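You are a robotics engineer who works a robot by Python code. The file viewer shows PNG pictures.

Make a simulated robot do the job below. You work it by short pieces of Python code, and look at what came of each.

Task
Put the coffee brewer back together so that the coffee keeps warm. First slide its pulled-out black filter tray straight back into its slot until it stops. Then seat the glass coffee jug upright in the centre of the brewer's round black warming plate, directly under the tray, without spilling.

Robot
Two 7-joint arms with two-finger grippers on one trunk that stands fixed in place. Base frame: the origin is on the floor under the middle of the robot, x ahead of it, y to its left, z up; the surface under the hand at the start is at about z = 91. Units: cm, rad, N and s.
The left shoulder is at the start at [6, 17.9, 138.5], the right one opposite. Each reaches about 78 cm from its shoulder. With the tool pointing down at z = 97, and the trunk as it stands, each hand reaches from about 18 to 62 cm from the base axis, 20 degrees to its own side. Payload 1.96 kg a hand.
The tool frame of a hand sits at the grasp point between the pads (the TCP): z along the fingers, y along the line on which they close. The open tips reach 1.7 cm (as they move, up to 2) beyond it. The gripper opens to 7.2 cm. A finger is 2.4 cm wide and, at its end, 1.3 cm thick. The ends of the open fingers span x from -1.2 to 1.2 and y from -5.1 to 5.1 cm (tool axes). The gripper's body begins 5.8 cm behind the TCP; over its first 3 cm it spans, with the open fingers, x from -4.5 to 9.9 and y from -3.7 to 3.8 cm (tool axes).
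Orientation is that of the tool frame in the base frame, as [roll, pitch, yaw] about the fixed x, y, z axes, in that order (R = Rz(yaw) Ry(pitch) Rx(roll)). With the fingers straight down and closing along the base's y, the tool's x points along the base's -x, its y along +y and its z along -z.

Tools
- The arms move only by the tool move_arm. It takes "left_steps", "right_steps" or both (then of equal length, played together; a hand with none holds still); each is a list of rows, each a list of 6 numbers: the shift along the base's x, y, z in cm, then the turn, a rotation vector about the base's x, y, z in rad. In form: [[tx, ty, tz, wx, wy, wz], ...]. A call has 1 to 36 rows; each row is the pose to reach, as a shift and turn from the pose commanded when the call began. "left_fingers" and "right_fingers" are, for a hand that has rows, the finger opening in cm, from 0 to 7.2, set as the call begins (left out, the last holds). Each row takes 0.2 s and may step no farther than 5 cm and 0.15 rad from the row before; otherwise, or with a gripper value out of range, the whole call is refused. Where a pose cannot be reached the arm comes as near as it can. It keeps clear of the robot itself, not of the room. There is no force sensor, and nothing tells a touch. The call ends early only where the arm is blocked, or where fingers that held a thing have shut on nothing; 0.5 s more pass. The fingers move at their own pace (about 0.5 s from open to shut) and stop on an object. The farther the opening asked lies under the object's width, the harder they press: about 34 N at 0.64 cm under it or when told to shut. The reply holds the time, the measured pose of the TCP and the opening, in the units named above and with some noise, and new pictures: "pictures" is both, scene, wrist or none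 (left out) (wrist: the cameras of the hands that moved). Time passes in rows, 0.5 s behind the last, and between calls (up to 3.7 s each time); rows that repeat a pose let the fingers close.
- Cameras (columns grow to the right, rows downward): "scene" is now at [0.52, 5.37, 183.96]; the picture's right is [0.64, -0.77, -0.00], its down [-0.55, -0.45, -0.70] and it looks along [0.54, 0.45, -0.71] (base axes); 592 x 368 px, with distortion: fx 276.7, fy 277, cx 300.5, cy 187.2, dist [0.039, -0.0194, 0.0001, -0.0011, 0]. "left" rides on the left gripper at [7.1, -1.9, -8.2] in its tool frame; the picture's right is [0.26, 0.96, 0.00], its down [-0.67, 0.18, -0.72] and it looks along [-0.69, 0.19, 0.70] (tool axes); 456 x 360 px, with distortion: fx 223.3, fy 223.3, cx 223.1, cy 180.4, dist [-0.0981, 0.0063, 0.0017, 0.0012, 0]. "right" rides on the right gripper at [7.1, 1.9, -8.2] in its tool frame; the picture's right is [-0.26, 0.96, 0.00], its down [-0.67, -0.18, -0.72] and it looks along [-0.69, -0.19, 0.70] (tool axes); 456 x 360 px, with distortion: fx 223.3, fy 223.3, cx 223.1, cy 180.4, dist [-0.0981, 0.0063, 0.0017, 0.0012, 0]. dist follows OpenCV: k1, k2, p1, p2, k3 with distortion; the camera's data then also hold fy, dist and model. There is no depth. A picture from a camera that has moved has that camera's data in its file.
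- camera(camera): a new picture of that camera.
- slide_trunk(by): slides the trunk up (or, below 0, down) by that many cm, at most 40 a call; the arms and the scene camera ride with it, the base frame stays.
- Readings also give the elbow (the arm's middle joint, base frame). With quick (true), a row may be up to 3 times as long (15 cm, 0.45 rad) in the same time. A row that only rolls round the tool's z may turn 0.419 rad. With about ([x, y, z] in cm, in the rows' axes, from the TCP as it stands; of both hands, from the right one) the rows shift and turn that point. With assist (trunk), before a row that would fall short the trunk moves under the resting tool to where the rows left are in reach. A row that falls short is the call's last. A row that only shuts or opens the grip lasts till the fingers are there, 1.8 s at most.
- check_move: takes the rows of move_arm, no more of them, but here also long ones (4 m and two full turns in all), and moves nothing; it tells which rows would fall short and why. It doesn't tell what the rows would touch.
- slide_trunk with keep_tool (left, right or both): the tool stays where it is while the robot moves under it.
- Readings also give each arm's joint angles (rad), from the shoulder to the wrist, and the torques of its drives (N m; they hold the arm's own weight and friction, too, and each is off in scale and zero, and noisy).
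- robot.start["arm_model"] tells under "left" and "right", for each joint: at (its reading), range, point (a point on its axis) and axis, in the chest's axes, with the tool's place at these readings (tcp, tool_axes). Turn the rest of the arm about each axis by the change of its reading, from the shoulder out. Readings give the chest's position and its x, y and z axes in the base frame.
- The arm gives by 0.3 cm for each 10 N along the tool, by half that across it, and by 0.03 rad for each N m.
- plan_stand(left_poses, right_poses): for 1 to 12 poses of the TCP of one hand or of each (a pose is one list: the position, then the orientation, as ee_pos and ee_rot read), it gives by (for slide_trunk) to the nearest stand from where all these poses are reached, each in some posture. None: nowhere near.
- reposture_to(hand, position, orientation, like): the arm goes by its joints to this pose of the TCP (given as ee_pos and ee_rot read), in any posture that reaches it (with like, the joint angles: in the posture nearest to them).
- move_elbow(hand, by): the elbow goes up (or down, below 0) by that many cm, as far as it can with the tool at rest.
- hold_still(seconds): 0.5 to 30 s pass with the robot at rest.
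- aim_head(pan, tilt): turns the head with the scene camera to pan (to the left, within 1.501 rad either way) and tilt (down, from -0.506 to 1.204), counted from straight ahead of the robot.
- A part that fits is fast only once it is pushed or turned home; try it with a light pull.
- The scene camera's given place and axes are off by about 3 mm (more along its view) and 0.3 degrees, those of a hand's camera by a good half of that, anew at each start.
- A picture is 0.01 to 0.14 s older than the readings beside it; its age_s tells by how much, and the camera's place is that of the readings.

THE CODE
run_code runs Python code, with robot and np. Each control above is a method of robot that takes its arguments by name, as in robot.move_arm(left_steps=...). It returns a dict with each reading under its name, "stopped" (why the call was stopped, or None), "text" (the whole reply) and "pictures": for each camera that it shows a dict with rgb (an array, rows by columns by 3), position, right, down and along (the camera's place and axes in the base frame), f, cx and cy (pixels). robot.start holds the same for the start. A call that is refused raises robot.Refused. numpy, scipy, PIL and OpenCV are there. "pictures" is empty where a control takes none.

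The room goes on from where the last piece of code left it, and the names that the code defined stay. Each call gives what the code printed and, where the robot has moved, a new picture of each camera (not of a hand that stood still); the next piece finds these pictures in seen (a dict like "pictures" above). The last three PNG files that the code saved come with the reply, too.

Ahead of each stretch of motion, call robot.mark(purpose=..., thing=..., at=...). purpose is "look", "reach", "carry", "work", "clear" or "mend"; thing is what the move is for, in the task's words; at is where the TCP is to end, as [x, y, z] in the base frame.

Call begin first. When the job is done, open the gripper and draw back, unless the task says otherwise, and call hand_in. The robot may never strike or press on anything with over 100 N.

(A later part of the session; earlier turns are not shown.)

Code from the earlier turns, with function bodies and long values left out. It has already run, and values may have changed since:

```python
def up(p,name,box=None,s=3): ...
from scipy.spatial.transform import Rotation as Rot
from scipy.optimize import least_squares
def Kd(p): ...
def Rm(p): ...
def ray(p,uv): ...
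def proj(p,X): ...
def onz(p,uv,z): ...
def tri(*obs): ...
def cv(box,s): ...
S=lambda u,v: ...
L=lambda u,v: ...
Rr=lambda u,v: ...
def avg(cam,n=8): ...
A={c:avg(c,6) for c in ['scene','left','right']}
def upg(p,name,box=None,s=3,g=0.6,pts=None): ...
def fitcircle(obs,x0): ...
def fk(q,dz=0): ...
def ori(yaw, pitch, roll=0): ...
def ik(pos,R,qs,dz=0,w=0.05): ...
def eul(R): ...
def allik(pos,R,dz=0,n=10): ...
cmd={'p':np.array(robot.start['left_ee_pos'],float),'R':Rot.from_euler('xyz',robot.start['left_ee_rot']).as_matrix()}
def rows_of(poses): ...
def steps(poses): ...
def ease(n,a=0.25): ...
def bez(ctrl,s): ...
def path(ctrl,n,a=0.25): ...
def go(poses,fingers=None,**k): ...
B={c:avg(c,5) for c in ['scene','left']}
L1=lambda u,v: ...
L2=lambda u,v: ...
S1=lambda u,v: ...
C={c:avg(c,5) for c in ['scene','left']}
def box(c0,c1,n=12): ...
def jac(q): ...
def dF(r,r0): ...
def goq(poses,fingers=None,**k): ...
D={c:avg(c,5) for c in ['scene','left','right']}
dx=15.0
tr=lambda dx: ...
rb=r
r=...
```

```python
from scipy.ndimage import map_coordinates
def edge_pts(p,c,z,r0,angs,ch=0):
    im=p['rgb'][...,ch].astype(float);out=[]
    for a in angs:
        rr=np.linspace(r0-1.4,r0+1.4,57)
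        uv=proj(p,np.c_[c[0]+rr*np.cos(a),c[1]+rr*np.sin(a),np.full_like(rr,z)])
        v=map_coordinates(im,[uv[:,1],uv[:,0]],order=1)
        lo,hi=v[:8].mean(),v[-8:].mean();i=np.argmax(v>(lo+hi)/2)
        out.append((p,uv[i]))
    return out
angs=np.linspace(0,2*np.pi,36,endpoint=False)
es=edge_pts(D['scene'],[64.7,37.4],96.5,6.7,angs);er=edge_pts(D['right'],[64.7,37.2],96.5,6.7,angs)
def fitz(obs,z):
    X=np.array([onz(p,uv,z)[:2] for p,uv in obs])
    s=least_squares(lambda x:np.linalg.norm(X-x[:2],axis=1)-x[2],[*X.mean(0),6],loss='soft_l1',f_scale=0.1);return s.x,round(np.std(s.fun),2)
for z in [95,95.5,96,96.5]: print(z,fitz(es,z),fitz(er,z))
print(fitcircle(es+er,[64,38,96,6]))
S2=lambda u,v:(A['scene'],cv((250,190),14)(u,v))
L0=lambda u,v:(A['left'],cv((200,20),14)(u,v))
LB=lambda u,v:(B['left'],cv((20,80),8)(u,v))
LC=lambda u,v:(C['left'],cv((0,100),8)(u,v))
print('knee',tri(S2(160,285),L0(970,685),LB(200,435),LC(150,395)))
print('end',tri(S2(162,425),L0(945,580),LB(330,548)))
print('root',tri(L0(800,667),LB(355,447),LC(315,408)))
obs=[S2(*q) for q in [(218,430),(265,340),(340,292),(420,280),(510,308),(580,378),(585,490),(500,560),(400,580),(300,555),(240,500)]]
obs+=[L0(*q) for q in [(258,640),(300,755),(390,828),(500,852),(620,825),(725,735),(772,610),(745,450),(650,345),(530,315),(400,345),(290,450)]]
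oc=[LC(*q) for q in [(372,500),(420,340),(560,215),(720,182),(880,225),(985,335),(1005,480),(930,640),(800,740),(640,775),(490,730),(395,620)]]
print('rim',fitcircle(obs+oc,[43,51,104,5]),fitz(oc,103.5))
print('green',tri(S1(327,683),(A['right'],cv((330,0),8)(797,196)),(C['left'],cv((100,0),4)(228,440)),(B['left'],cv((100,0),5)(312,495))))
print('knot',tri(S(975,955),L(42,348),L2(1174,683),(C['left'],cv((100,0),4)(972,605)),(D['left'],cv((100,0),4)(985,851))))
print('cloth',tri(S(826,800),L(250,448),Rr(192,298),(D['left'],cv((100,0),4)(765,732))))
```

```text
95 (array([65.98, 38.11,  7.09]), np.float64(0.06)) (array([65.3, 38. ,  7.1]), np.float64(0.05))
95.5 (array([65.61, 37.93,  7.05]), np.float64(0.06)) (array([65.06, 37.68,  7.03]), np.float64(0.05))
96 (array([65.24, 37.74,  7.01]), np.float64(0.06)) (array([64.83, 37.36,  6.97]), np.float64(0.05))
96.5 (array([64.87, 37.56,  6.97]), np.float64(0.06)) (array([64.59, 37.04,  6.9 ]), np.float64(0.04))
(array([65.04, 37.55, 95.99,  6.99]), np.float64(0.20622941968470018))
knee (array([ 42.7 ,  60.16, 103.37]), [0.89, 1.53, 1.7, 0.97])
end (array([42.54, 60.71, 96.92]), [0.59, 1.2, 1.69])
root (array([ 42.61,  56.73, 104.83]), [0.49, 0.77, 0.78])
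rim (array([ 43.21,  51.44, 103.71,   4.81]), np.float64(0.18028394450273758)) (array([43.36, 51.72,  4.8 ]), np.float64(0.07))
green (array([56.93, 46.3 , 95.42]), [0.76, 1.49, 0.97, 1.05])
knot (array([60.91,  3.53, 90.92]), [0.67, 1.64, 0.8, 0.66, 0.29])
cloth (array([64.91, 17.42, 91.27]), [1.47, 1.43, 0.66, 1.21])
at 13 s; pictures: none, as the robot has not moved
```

```python
for dz in [20,25,30]:
    rel=[(np.array([53.85,38.1,121.05]),ori(0,27))]*3
    back=path([[53.85,38.1,121.05,0,27,0],[42,38.1,121.05,0,27,0],[38,42,122,0,22,0],[34,60.8,101.5+dz,0,10,0]],16,0.3)
    ext=[(np.array(p)+[0,0,dz],ori(0,10)) for p in [[42.6,60.5,100.3],[42.6,60,108],[46,47,108],[65,47,108],[65,47,104.5]]]
    print(dz,steps(rel+back),robot.check_move(left_steps=rows_of(rel+back+ext))['text'])
    q=np.array(r['left_joint angles'])
    for p,R in back[3::4]+ext:
        q,e=ik(p,R,q); print('  ',p,q,round(e,2),fk(q)[2][3]-[0,0,dz])
```

```text
20 (np.float64(3.5611904649781363), 0.041196071752881) every row is in reach
   [ 49.06  38.39 121.11] [ 1.3   0.81  0.67  2.13  2.36  0.55 -0.14] 0.0 [ 13.8   38.   135.07]
   [ 40.98  42.4  121.46] [ 1.74  0.88  0.8   2.24  1.97  0.55 -0.07] 0.0 [  4.58  40.35 133.79]
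   [ 35.81  53.37 121.63] [1.97 1.1  0.81 1.92 1.24 0.65 0.44] 0.0 [ -1.57  41.95 128.68]
   [ 34.   60.8 121.5] [2.04 1.36 0.94 1.58 0.77 0.72 0.8 ] 0.0 [ -3.77  43.   122.24]
   [ 42.6  60.5 120.3] [1.84 1.49 1.02 1.43 0.75 0.58 0.83] 0.0 [  1.56  44.72 118.93]
   [ 42.6  60.  128. ] [1.88 1.25 1.04 1.56 0.88 0.57 0.89] 0.0 [  0.98  43.76 125.23]
   [ 46  47 128] [1.84 1.08 1.03 2.03 1.75 0.49 0.08] 0.0 [  2.32  42.42 129.66]
   [ 65  47 128] [1.32 1.58 1.36 1.32 1.32 0.04 0.3 ] 0.0 [ 15.86  43.21 117.61]
   [ 65.   47.  124.5] [1.31 1.68 1.38 1.28 1.07 0.05 0.44] 0.0 [ 16.05  42.87 114.77]
25 (np.float64(3.652983373326874), 0.041196071752881) every row is in reach
   [ 49.06  38.39 121.12] [ 1.3   0.81  0.67  2.13  2.36  0.55 -0.14] 0.0 [ 13.8   37.98 130.09]
   [ 40.98  42.4  122.09] [ 1.74  0.86  0.81  2.25  1.96  0.56 -0.05] 0.0 [  4.65  39.9  129.42]
   [ 35.81  53.37 124.72] [1.99 1.   0.84 1.96 1.26 0.66 0.5 ] 0.0 [ -1.43  40.75 126.23]
   [ 34.   60.8 126.5] [2.07 1.22 0.98 1.65 0.82 0.72 0.87] 0.0 [ -4.04  42.06 120.91]
   [ 42.6  60.5 125.3] [1.86 1.34 1.03 1.51 0.82 0.57 0.88] 0.0 [  1.17  44.29 117.88]
   [ 42.6  60.  133. ] [1.9  1.13 1.07 1.59 0.89 0.58 1.  ] 0.0 [  0.85  42.63 123.56]
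   [ 46  47 133] [1.86 0.89 1.08 2.05 1.75 0.51 0.27] 0.0 [  2.61  39.83 129.22]
   [ 65  47 133] [1.33 1.42 1.33 1.35 1.15 0.03 0.62] 0.0 [ 15.72  43.08 116.75]
   [ 65.   47.  129.5] [1.33 1.56 1.38 1.33 0.86 0.01 0.77] 0.0 [ 15.69  43.29 113.26]
30 (np.float64(3.9192670853992735), 0.041196071752881) every row is in reach
   [ 49.06  38.39 121.14] [ 1.3   0.81  0.67  2.13  2.36  0.55 -0.14] 0.0 [ 13.8   37.97 125.1 ]
   [ 40.98  42.4  122.71] [ 1.75  0.83  0.81  2.26  1.96  0.56 -0.02] 0.0 [  4.72  39.44 125.05]
   [ 35.81  53.37 127.8 ] [2.01 0.9  0.87 1.99 1.27 0.68 0.58] 0.0 [ -1.22  39.33 123.62]
   [ 34.   60.8 131.5] [2.11 1.1  1.04 1.68 0.83 0.73 0.97] 0.0 [ -4.19  40.79 119.09]
   [ 42.6  60.5 130.3] [1.88 1.21 1.06 1.55 0.85 0.58 0.97] 0.0 [  0.96  43.41 116.44]
   [ 42.6  60.  138. ] [1.92 1.02 1.12 1.59 0.86 0.6  1.13] 0.0 [  0.81  41.31 121.33]
   [ 46  47 138] [1.89 0.7  1.12 2.05 1.71 0.55 0.49] 0.0 [  3.09  36.45 128.18]
   [ 65  47 138] [1.3  1.2  1.22 1.35 1.14 0.09 0.86] 0.0 [ 15.99  41.68 117.08]
   [ 65.   47.  134.5] [1.33 1.37 1.32 1.35 1.   0.03 0.82] 0.0 [ 15.71  42.88 113.05]
at 13 s; pictures: scene
```

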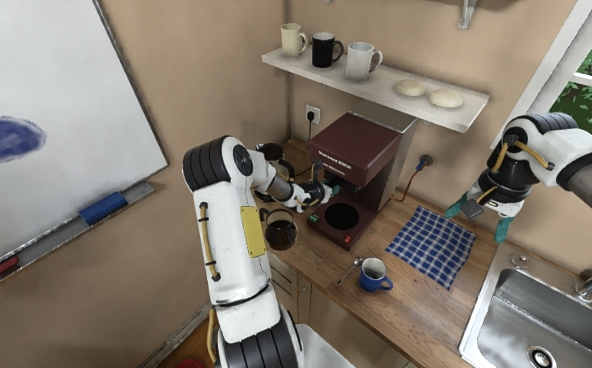

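```python
robot.mark(purpose='clear',thing='filter tray',at=[47,38.5,121])
r=goq([(np.array([54.05,38.07,121.05]),ori(0,27))]*2,4.4)
if r['left_grip_width']>3.5:
    robot.mark(purpose='reach',thing='glass coffee jug',at=[42.6,60.5,100.3])
    back=path([[*cmd['p'],0,27,0],[42,38.1,121.05,0,27,0],[38,42,122,0,22,0],[34.5,60.3,123.5,2,10,0]],16,0.3)
    r=goq(back)
```

```text
t 14.1 stopped: None pos [54.31, 38.01, 121.11] err [ 0.26 -0.06  0.06] rot err deg [0.15 0.26 0.06] grip 4.44 
   q [1.115, 0.843, 0.609, 1.974, 2.436, 0.501, -0.099] tau [-0.01, -13.33, 3.82, -3.69, 0.03, 1.12, -0.06] elbow [17.3, 36.9, 154.68] chest [0.24, 0.18, 138.5]
t 17.7 stopped: None pos [34.5, 60.32, 123.5] err [0.   0.02 0.  ] rot err deg [-0.03  0.13 -0.08] grip 4.44 
   q [1.93, 1.131, 0.756, 1.672, 1.155, 0.81, 0.625] tau [0.12, -13.97, 5.81, -3.17, 0.56, 0.89, -0.11] elbow [-0.74, 42.42, 147.63] chest [0.14, 0.18, 138.4]
at 18 s; pictures: scene, left
```

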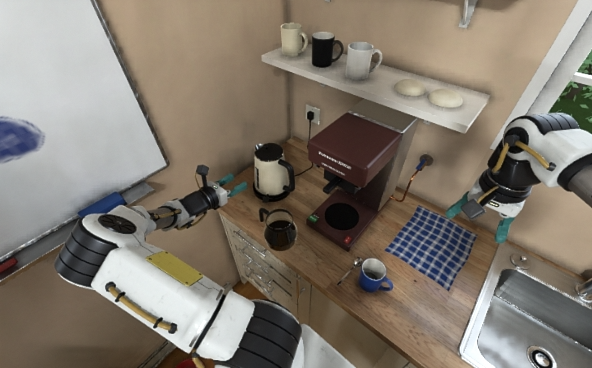

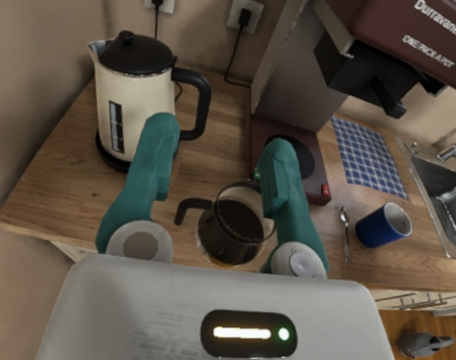

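```python
E={c:avg(c,5) for c in ['scene','left','right']}
def circ(c,r,n=48):
    a=np.linspace(0,2*np.pi,n,endpoint=False);return np.c_[c[0]+r*np.cos(a),c[1]+r*np.sin(a),np.full(n,c[2])]
upg(E['left'],'a.png',(150,0,456,290),4,0.5,np.r_[tr(15),circ([65.3,38.1,95.3],7),circ([43.2,51.5,103.7],4.8)])
r=robot.slide_trunk(by=-22);print(r['text'])
cmd['p']=cmd['p']+[0,0,-22]
F_={c:avg(c,5) for c in ['scene','left','right']}
upg(F_['left'],'b.png',(130,0,456,260),4,0.6)
upg(F_['right'],'c.png',None,2,0.6)
```

```text
time_s: 21.0
left_ee_pos: [34.5, 60.38, 101.66]
left_ee_rot: [3.14, -1.394, 0.036]
left_grip_width: 4.44
left_joint angles: [1.934, 1.131, 0.759, 1.674, 1.154, 0.805, 0.625]
left_joint torques: [0.03, -13.92, 5.55, -2.92, 0.55, 0.95, -0.11]
left_elbow: [-0.83, 42.62, 125.74]
right_ee_pos: [46.46, 0.85, 119.94]
right_ee_rot: [-3.139, -0.001, -3.14]
right_grip_width: 7.2
right_joint angles: [0.372, 0.675, 1.264, 1.365, 2.503, -1.546, -2.309]
right_joint torques: [-0.76, -7.01, 4.46, -6.23, -0.01, 0.02, 0.16]
right_elbow: [23.76, -21.11, 137.1]
trunk travel left (down, up): [-71.0, 28.0]
chest position: [0.16, 0.18, 116.47]
chest axes: [[1.0, 0.0, -0.001], [0.0, 1.0, -0.0017], [0.001, 0.0017, 1.0]]
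head pan, tilt: [0.693, 0.792]
at 21 s; pictures: scene, right, left, a.png, b.png, c.png
```

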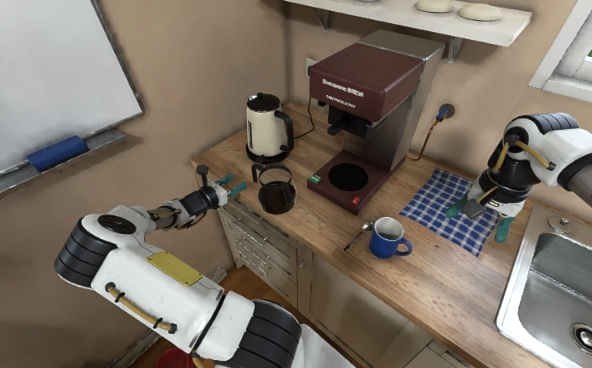

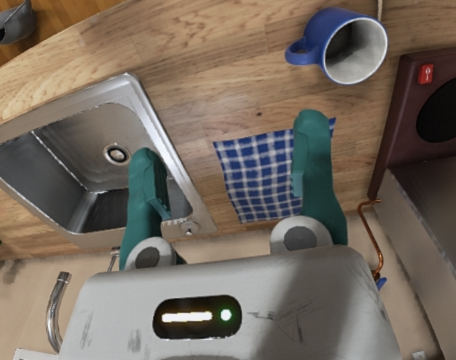

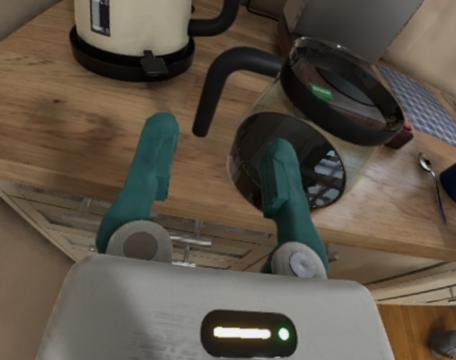

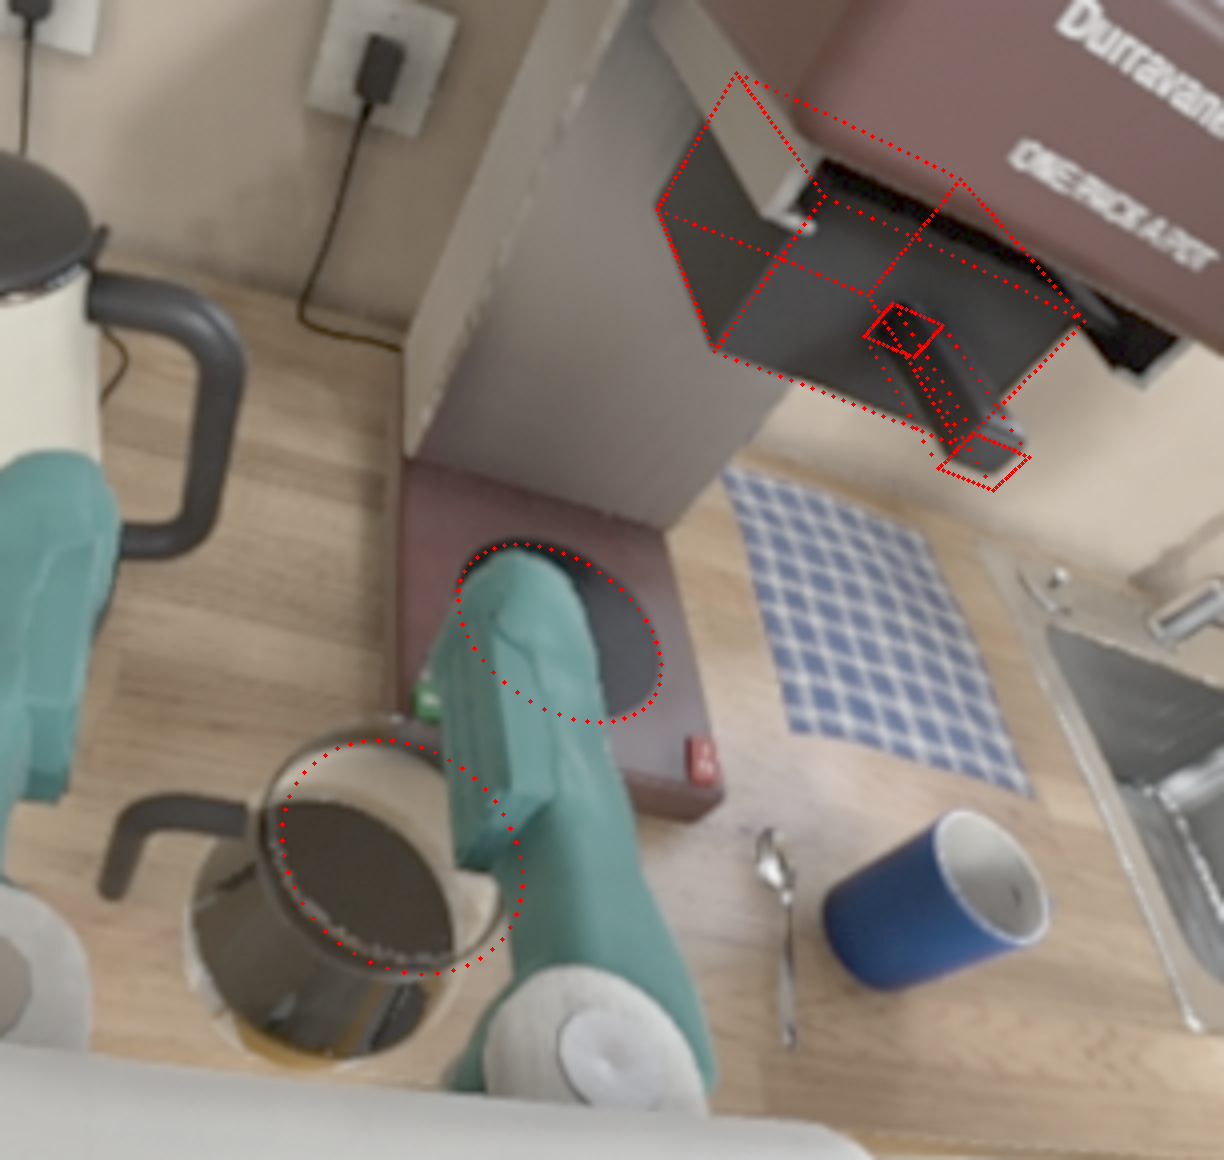

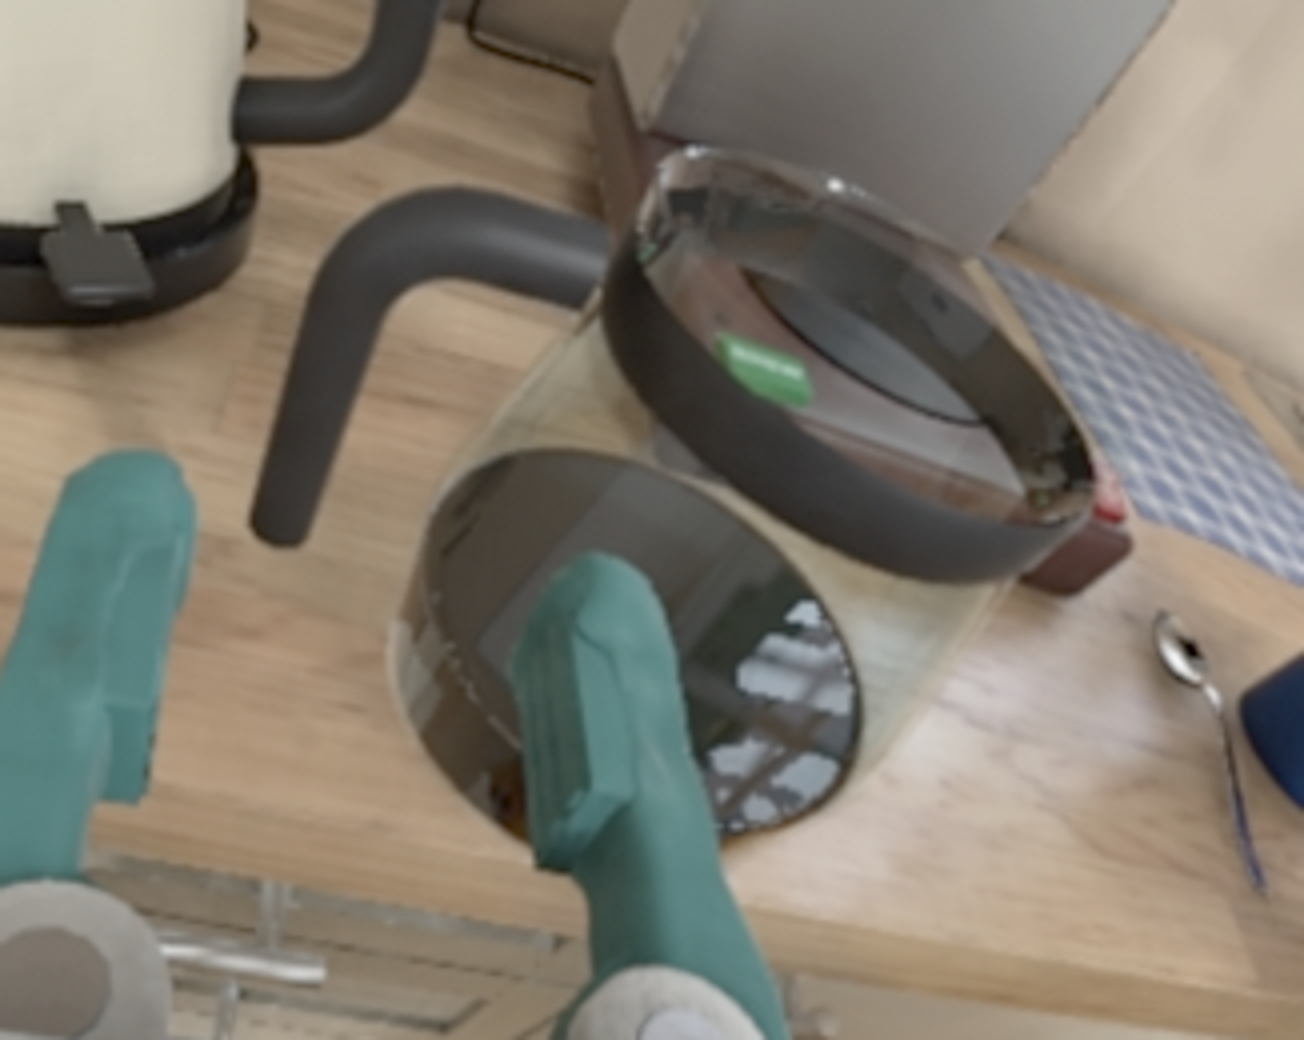

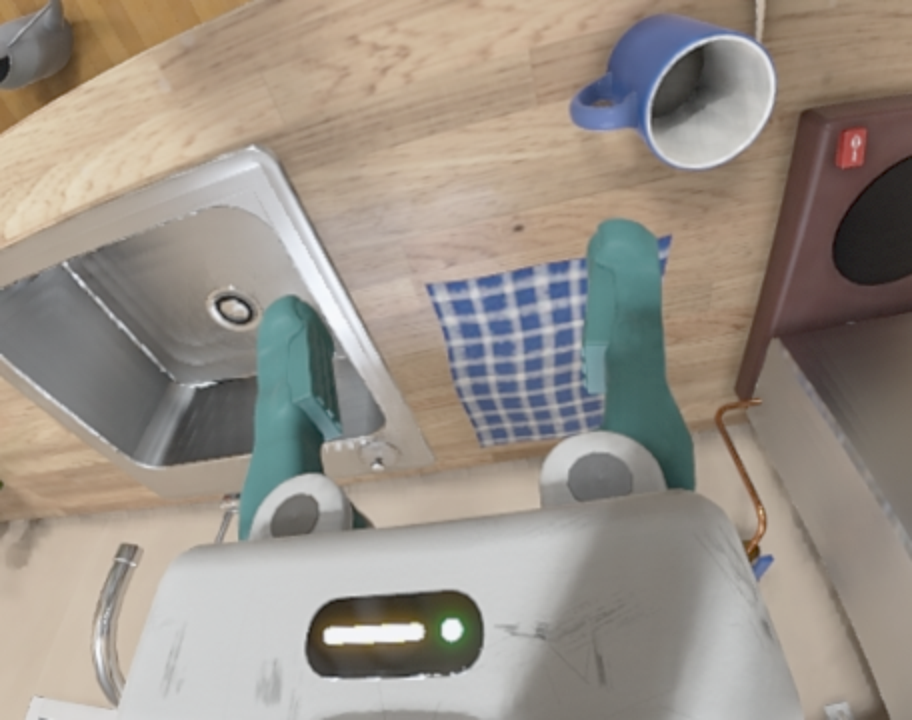

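```python
LF=lambda u,v:(F_['left'],cv((130,0),4)(u,v))
LE=lambda u,v:(E['left'],cv((150,0),4)(u,v))
print('end',tri(LF(280,525),LE(112,888),L0(945,580),LB(330,548)))
print('end+scene',tri(LF(280,525),LE(112,888),L0(945,580),LB(330,548),S2(162,425)))
print('knee',tri(LF(385,252),LE(145,812),L0(970,685),LB(200,435),LC(150,395)))
def onx(p,uv,x):
    o,v=ray(p,uv); return o+v*(x-o[0])/v[0]
for q in [(280,525),(252,520),(310,530),(315,400),(282,395),(349,405),(345,300),(385,252),(460,232),(460,186),(455,278),(590,265)]:
    print(q,onx(*LF(*q),42.7))
rim=[LF(*q) for q in [(692,148),(650,190),(640,250),(700,345),(790,420),(900,485),(1010,525),(1085,510),(1085,440),(1040,355),(975,265),(835,182)]]
rim+=[LE(*q) for q in [(264,810),(300,748),(390,718),(500,900),(470,950),(400,965),(320,925),(275,860)]]
rim+=[LC(*q) for q in [(350,500),(420,280),(640,145),(880,200),(1000,400),(940,595),(805,708),(640,762),(530,730)]]
print('rim',fitcircle(rim,[43,51.5,104.5,4.8]))
liq=[LF(*q) for q in [(425,560),(450,490),(550,447),(660,470),(770,545),(840,640),(860,720),(820,805),(740,835),(470,690)]]
liq+=[LC(*q) for q in [(500,620),(560,465),(700,355),(850,325),(960,345)]]
liq+=[L0(*q) for q in [(300,665),(380,740),(490,762),(620,725),(710,640)]]
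print('liq',fitcircle(liq,[43,51.5,97,5.8]))
def sil(o,c):
    o_,v=ray(*o);t=-np.dot(o_[:2]-c,v[:2])/np.dot(v[:2],v[:2]);X=o_+t*v;return round(X[2],2),round(np.linalg.norm(X[:2]-c),2)
for q in [(590,305),(520,385),(450,470),(415,550),(388,650),(1005,600),(950,690),(880,780)]: print(q,sil(LF(*q),np.array([43.3,51.5])))
upg(F_['scene'],'a.png',(190,140,320,230),9,0.7)
```

```text
end (array([42.95, 61.6 , 95.29]), [0.99, 1.27, 1.89, 1.44])
end+scene (array([43.07, 61.58, 95.25]), [1.11, 1.19, 2.07, 1.35, 0.88])
knee (array([ 43.07,  61.01, 102.24]), [1.25, 2.38, 2.24, 0.77, 0.66])
(280, 525) [42.7  61.69 95.57]
(252, 520) [42.7  62.34 95.51]
(310, 530) [42.7  61.   95.65]
(315, 400) [42.7  61.63 99.1 ]
(282, 395) [42.7  62.28 99.02]
(349, 405) [42.7  60.95 99.2 ]
(345, 300) [ 42.7   61.56 101.36]
(385, 252) [ 42.7   61.11 102.43]
(460, 232) [ 42.7   60.01 103.16]
(460, 186) [ 42.7   60.26 103.88]
(455, 278) [ 42.7   59.82 102.35]
(590, 265) [ 42.7   57.71 103.31]
rim (array([ 43.59,  52.12, 104.03,   5.15]), np.float64(0.49838166354739355))
liq (array([43.21, 51.96, 95.29,  6.02]), np.float64(0.2838910310877454))
(590, 305) (np.float64(101.56), np.float64(5.46))
(520, 385) (np.float64(99.35), np.float64(6.05))
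(450, 470) (np.float64(96.68), np.float64(6.72))
(415, 550) (np.float64(93.87), np.float64(6.73))
(388, 650) (np.float64(89.6), np.float64(6.29))
(1005, 600) (np.float64(101.43), np.float64(4.82))
(950, 690) (np.float64(99.4), np.float64(5.49))
(880, 780) (np.float64(96.82), np.float64(6.11))
at 21 s; pictures: a.png
```

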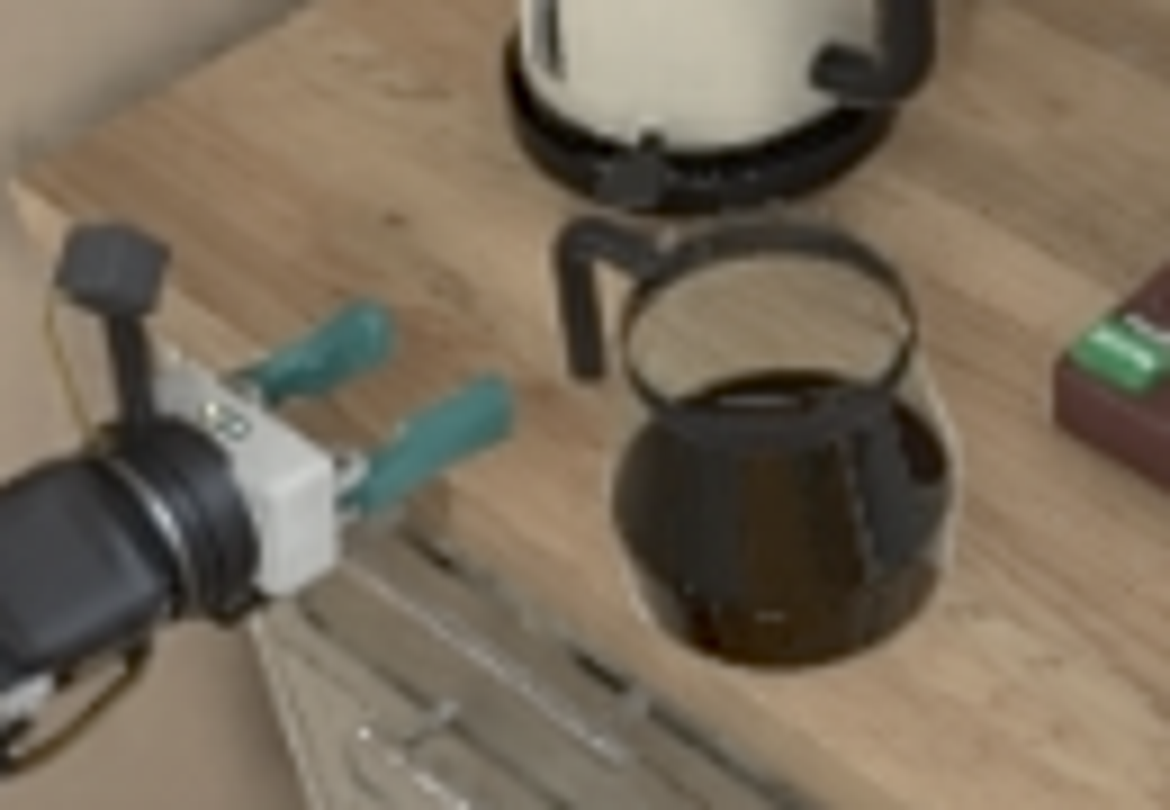

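```python
cmd['p']=np.array([34.5,60.36,101.62])
robot.mark(purpose='reach',thing='glass coffee jug',at=[43.2,61.6,100.1])
p5=path([[*cmd['p'],2,10,0],[36.5,61.5,100.4,2,8,0],[39,61.55,100.2,2,7,0],[43.2,61.6,100.1,2,7,0]],10,0.35)
ext=[(np.array(p),ori(2,7)) for p in [[43.2,61,107],[46,48,107],[65,47.8,107],[65,47.8,104.4]]]
c=robot.check_move(left_steps=rows_of(p5+ext))['text'];print(c)
if c.startswith('every'):
    r=goq(p5,3.2)
    G={c:avg(c,5) for c in ['scene','left']}
    upg(G['left'],'a.png',(130,0,456,290),4,0.6,np.array([[43,61.6,z] for z in np.arange(95,102,1)]))
    upg(G['scene'],'b.png',(190,140,320,230),9,0.7)
```

```text
every row is in reach
t 23.2 stopped: None pos [43.09, 61.73, 99.88] err [-0.11  0.13 -0.22] rot err deg [-0.26  0.08 -0.13] grip 3.23 
   q [1.707, 1.312, 0.791, 1.414, 1.194, 0.745, 0.634] tau [-0.39, -14.66, 6.41, -3.08, 0.55, 0.88, -0.13] elbow [4.76, 44.66, 121.1] chest [0.2, 0.19, 116.46]
at 23 s; pictures: scene, left, a.png, b.png
```

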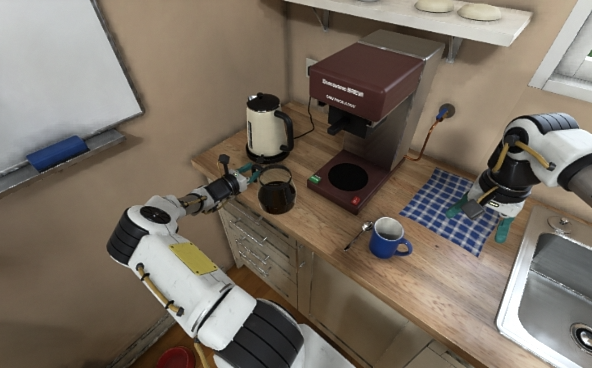

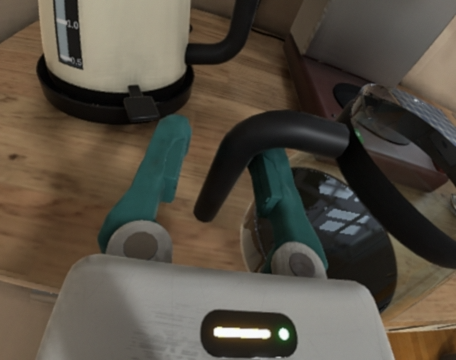

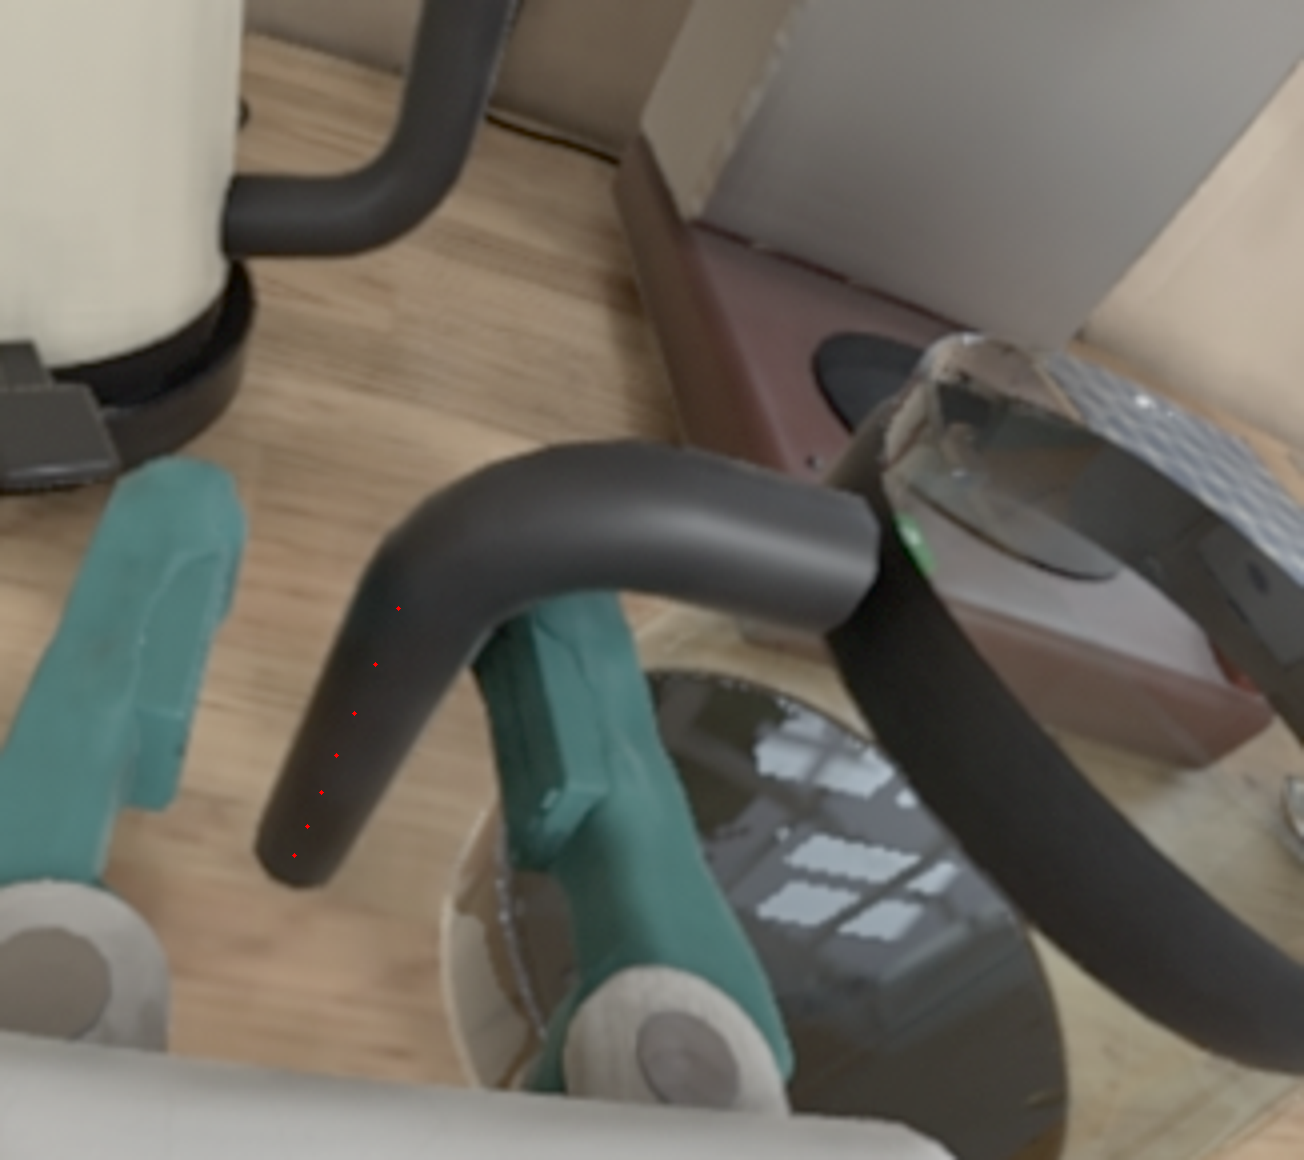

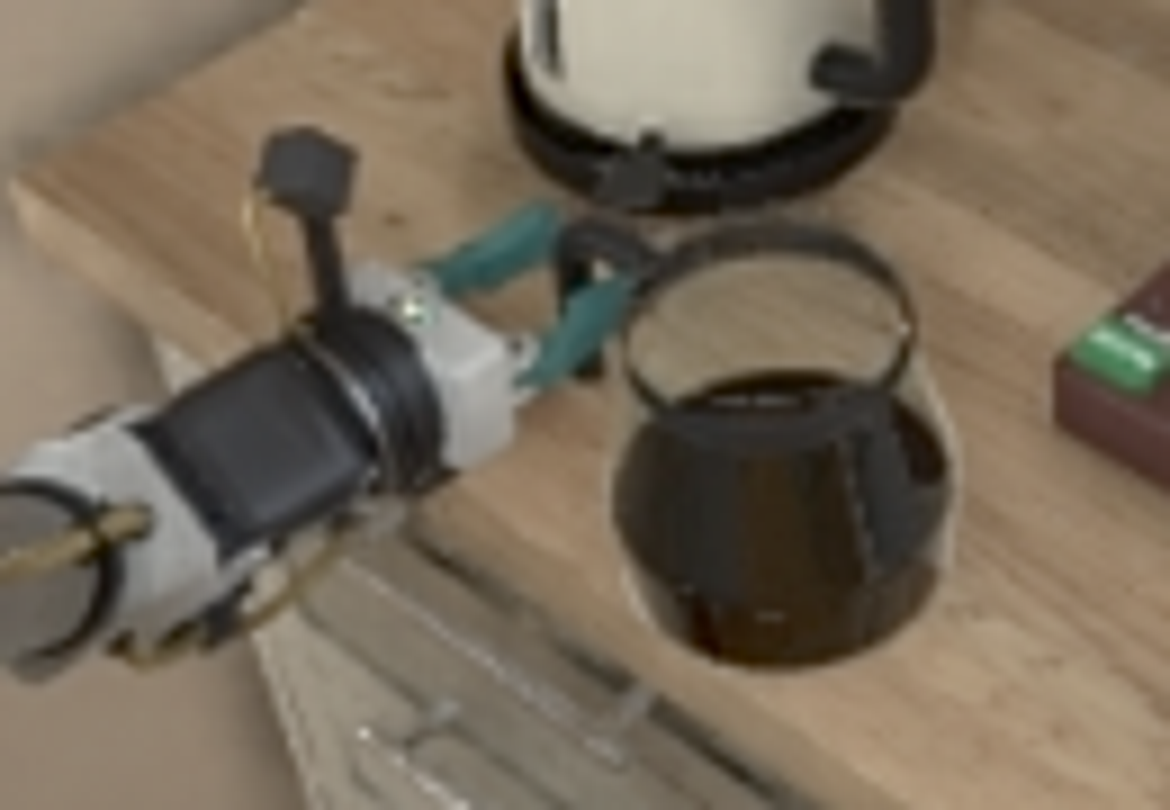

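```python
LG=lambda u,v:(G['left'],cv((130,0),4)(u,v))
print('end',tri(LF(280,527),LG(298,850)),tri(LF(280,527),LG(298,850),LE(112,888)))
for x in [42.7,43.0]:
    print(x,'G',[onx(*LG(*q),x) for q in [(298,850),(368,705),(420,615),(480,540),(620,515),(840,555)]])
    print(x,'F',[onx(*LF(*q),x) for q in [(280,527),(315,400),(345,300),(385,252),(460,232),(590,265)]])
# lower edge of the collar in F and G
col=[LF(*q) for q in [(604,320),(635,390),(700,460),(790,525),(880,570),(960,585),(1020,572)]]+[LG(*q) for q in [(830,645),(870,730),(950,840),(1050,945),(1160,1025),(1290,1072)]]
print('collar',fitcircle(col,[43.3,52,102,5]))
liq=[LF(*q) for q in [(425,560),(450,490),(550,447),(660,470),(770,545),(840,640),(860,720),(820,805),(740,835),(470,690)]]+[LG(*q) for q in [(680,668),(780,690),(860,735),(1030,930),(1060,1030),(1066,1120)]]
print('liq',fitcircle(liq,[43,51.5,97,5.8]))
print(proj(G['left'],[r['left_ee_pos']]))
```

```text
end (array([42.91, 61.64, 95.33]), [0.46, 0.64]) (array([43.06, 61.68, 95.19]), [0.17, 1.73, 0.7])
42.7 G [array([42.7 , 61.65, 95.73]), array([42.7 , 61.55, 99.57]), array([ 42.7 ,  61.42, 101.27]), array([ 42.7 ,  61.17, 102.47]), array([ 42.7 ,  60.01, 103.2 ]), array([ 42.7 ,  57.7 , 103.49])]
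42.7 F [array([42.7 , 61.68, 95.51]), array([42.7 , 61.63, 99.1 ]), array([ 42.7 ,  61.56, 101.36]), array([ 42.7 ,  61.11, 102.43]), array([ 42.7 ,  60.01, 103.16]), array([ 42.7 ,  57.71, 103.31])]
43.0 G [array([43.  , 61.58, 95.2 ]), array([43.  , 61.47, 99.21]), array([ 43.  ,  61.33, 100.98]), array([ 43.  ,  61.08, 102.24]), array([ 43.  ,  59.86, 103.  ]), array([ 43.  ,  57.45, 103.3 ])]
43.0 F [array([43.  , 61.67, 95.23]), array([43.  , 61.62, 98.89]), array([ 43.  ,  61.55, 101.19]), array([ 43.  ,  61.1 , 102.29]), array([ 43.  ,  59.97, 103.02]), array([ 43.  ,  57.63, 103.17])]
collar (array([ 43.25,  51.95, 102.12,   4.83]), np.float64(0.03538639159253419))
liq (array([43.24, 52.09, 95.33,  6.13]), np.float64(0.08574952472092469))
[[220.22 165.24]]
at 23 s; pictures: none, as the robot has not moved
```

```python
g=(cmd['p']+[0,-0.15,0.08],ori(2,7))
r=goq([g]*4,0.0); rg=r
H={c:avg(c,5) for c in ['scene','left']}
upg(H['left'],'a.png',(130,0,456,290),4,0.6,np.r_[circ([43.25,51.95,102.12],4.83,90),circ([43.24,52.09,95.33],6.13,90)])
```

```text
t 24.9 stopped: None pos [43.11, 61.52, 99.87] err [-0.09  0.07 -0.31] rot err deg [0.56 0.15 0.06] grip 0.98 
   q [1.717, 1.307, 0.798, 1.435, 1.201, 0.735, 0.607] tau [0.31, -16.2, 8.46, -3.88, 1.23, 1.71, 0.27] elbow [4.28, 44.61, 121.24] chest [0.18, 0.2, 116.44]
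at 25 s; pictures: scene, left, a.png
```

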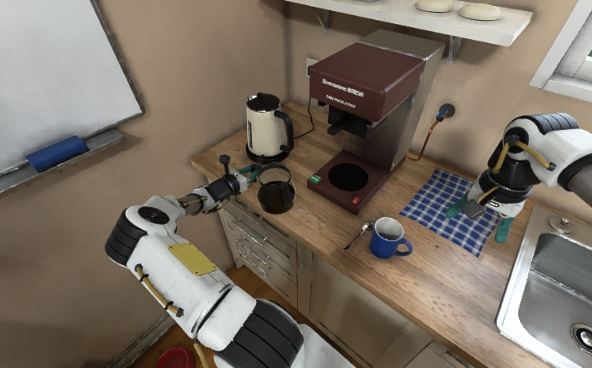

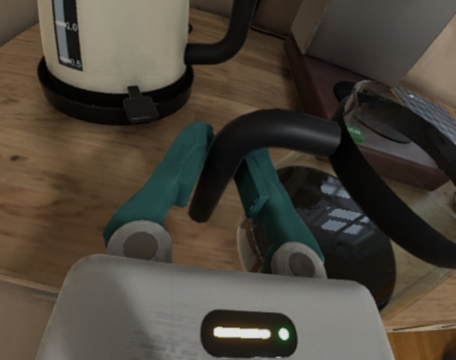

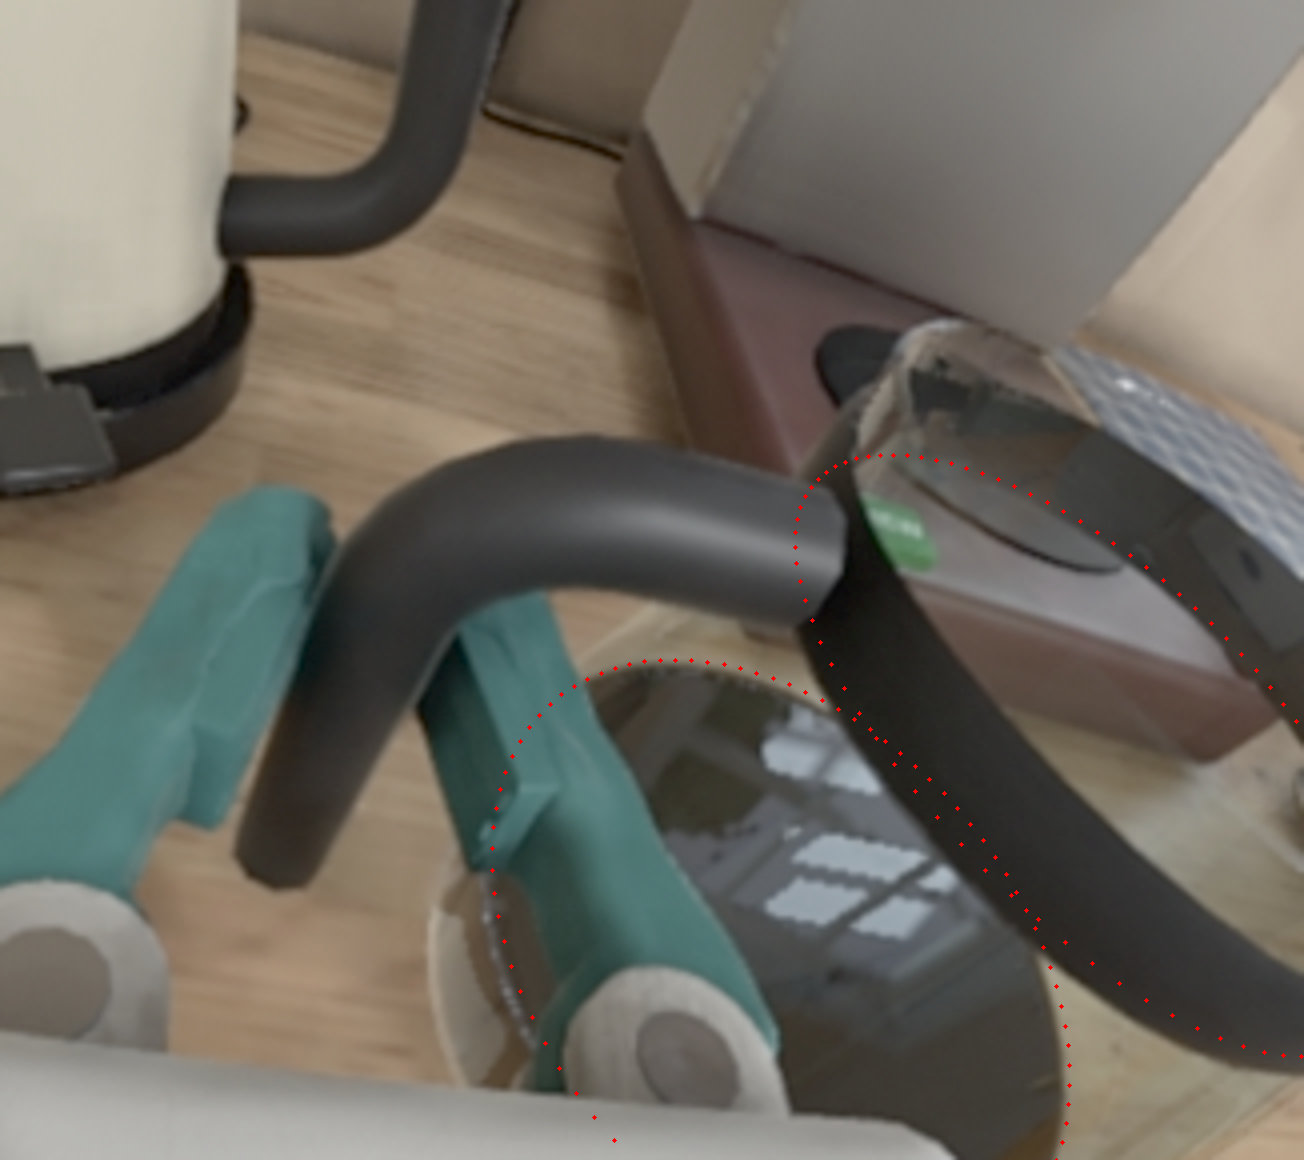

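```python
robot.mark(purpose='carry',thing='glass coffee jug',at=[65,47.6,104.3])
p0=cmd['p'].copy()
r=goq(path([[*p0,2,7,0],[*(p0+[0,0,3.5]),2,7,-1]],7,0.4))
I={c:avg(c,5) for c in ['scene','left']}
upg(I['left'],'a.png',(130,0,456,290),4,0.6)
upg(I['scene'],'b.png',(190,130,320,220),9,0.7)
```

```text
t 27.5 stopped: None pos [43.22, 61.45, 103.6] err [ 0.02  0.   -0.08] rot err deg [ 0.12 -0.07 -0.15] grip 0.98 
   q [1.738, 1.211, 0.822, 1.489, 1.218, 0.724, 0.681] tau [-0.96, -16.43, 9.1, -4.79, 1.63, 2.02, 0.61] elbow [4.02, 44.06, 123.76] chest [0.19, 0.22, 116.44]
at 28 s; pictures: scene, left, a.png, b.png
```

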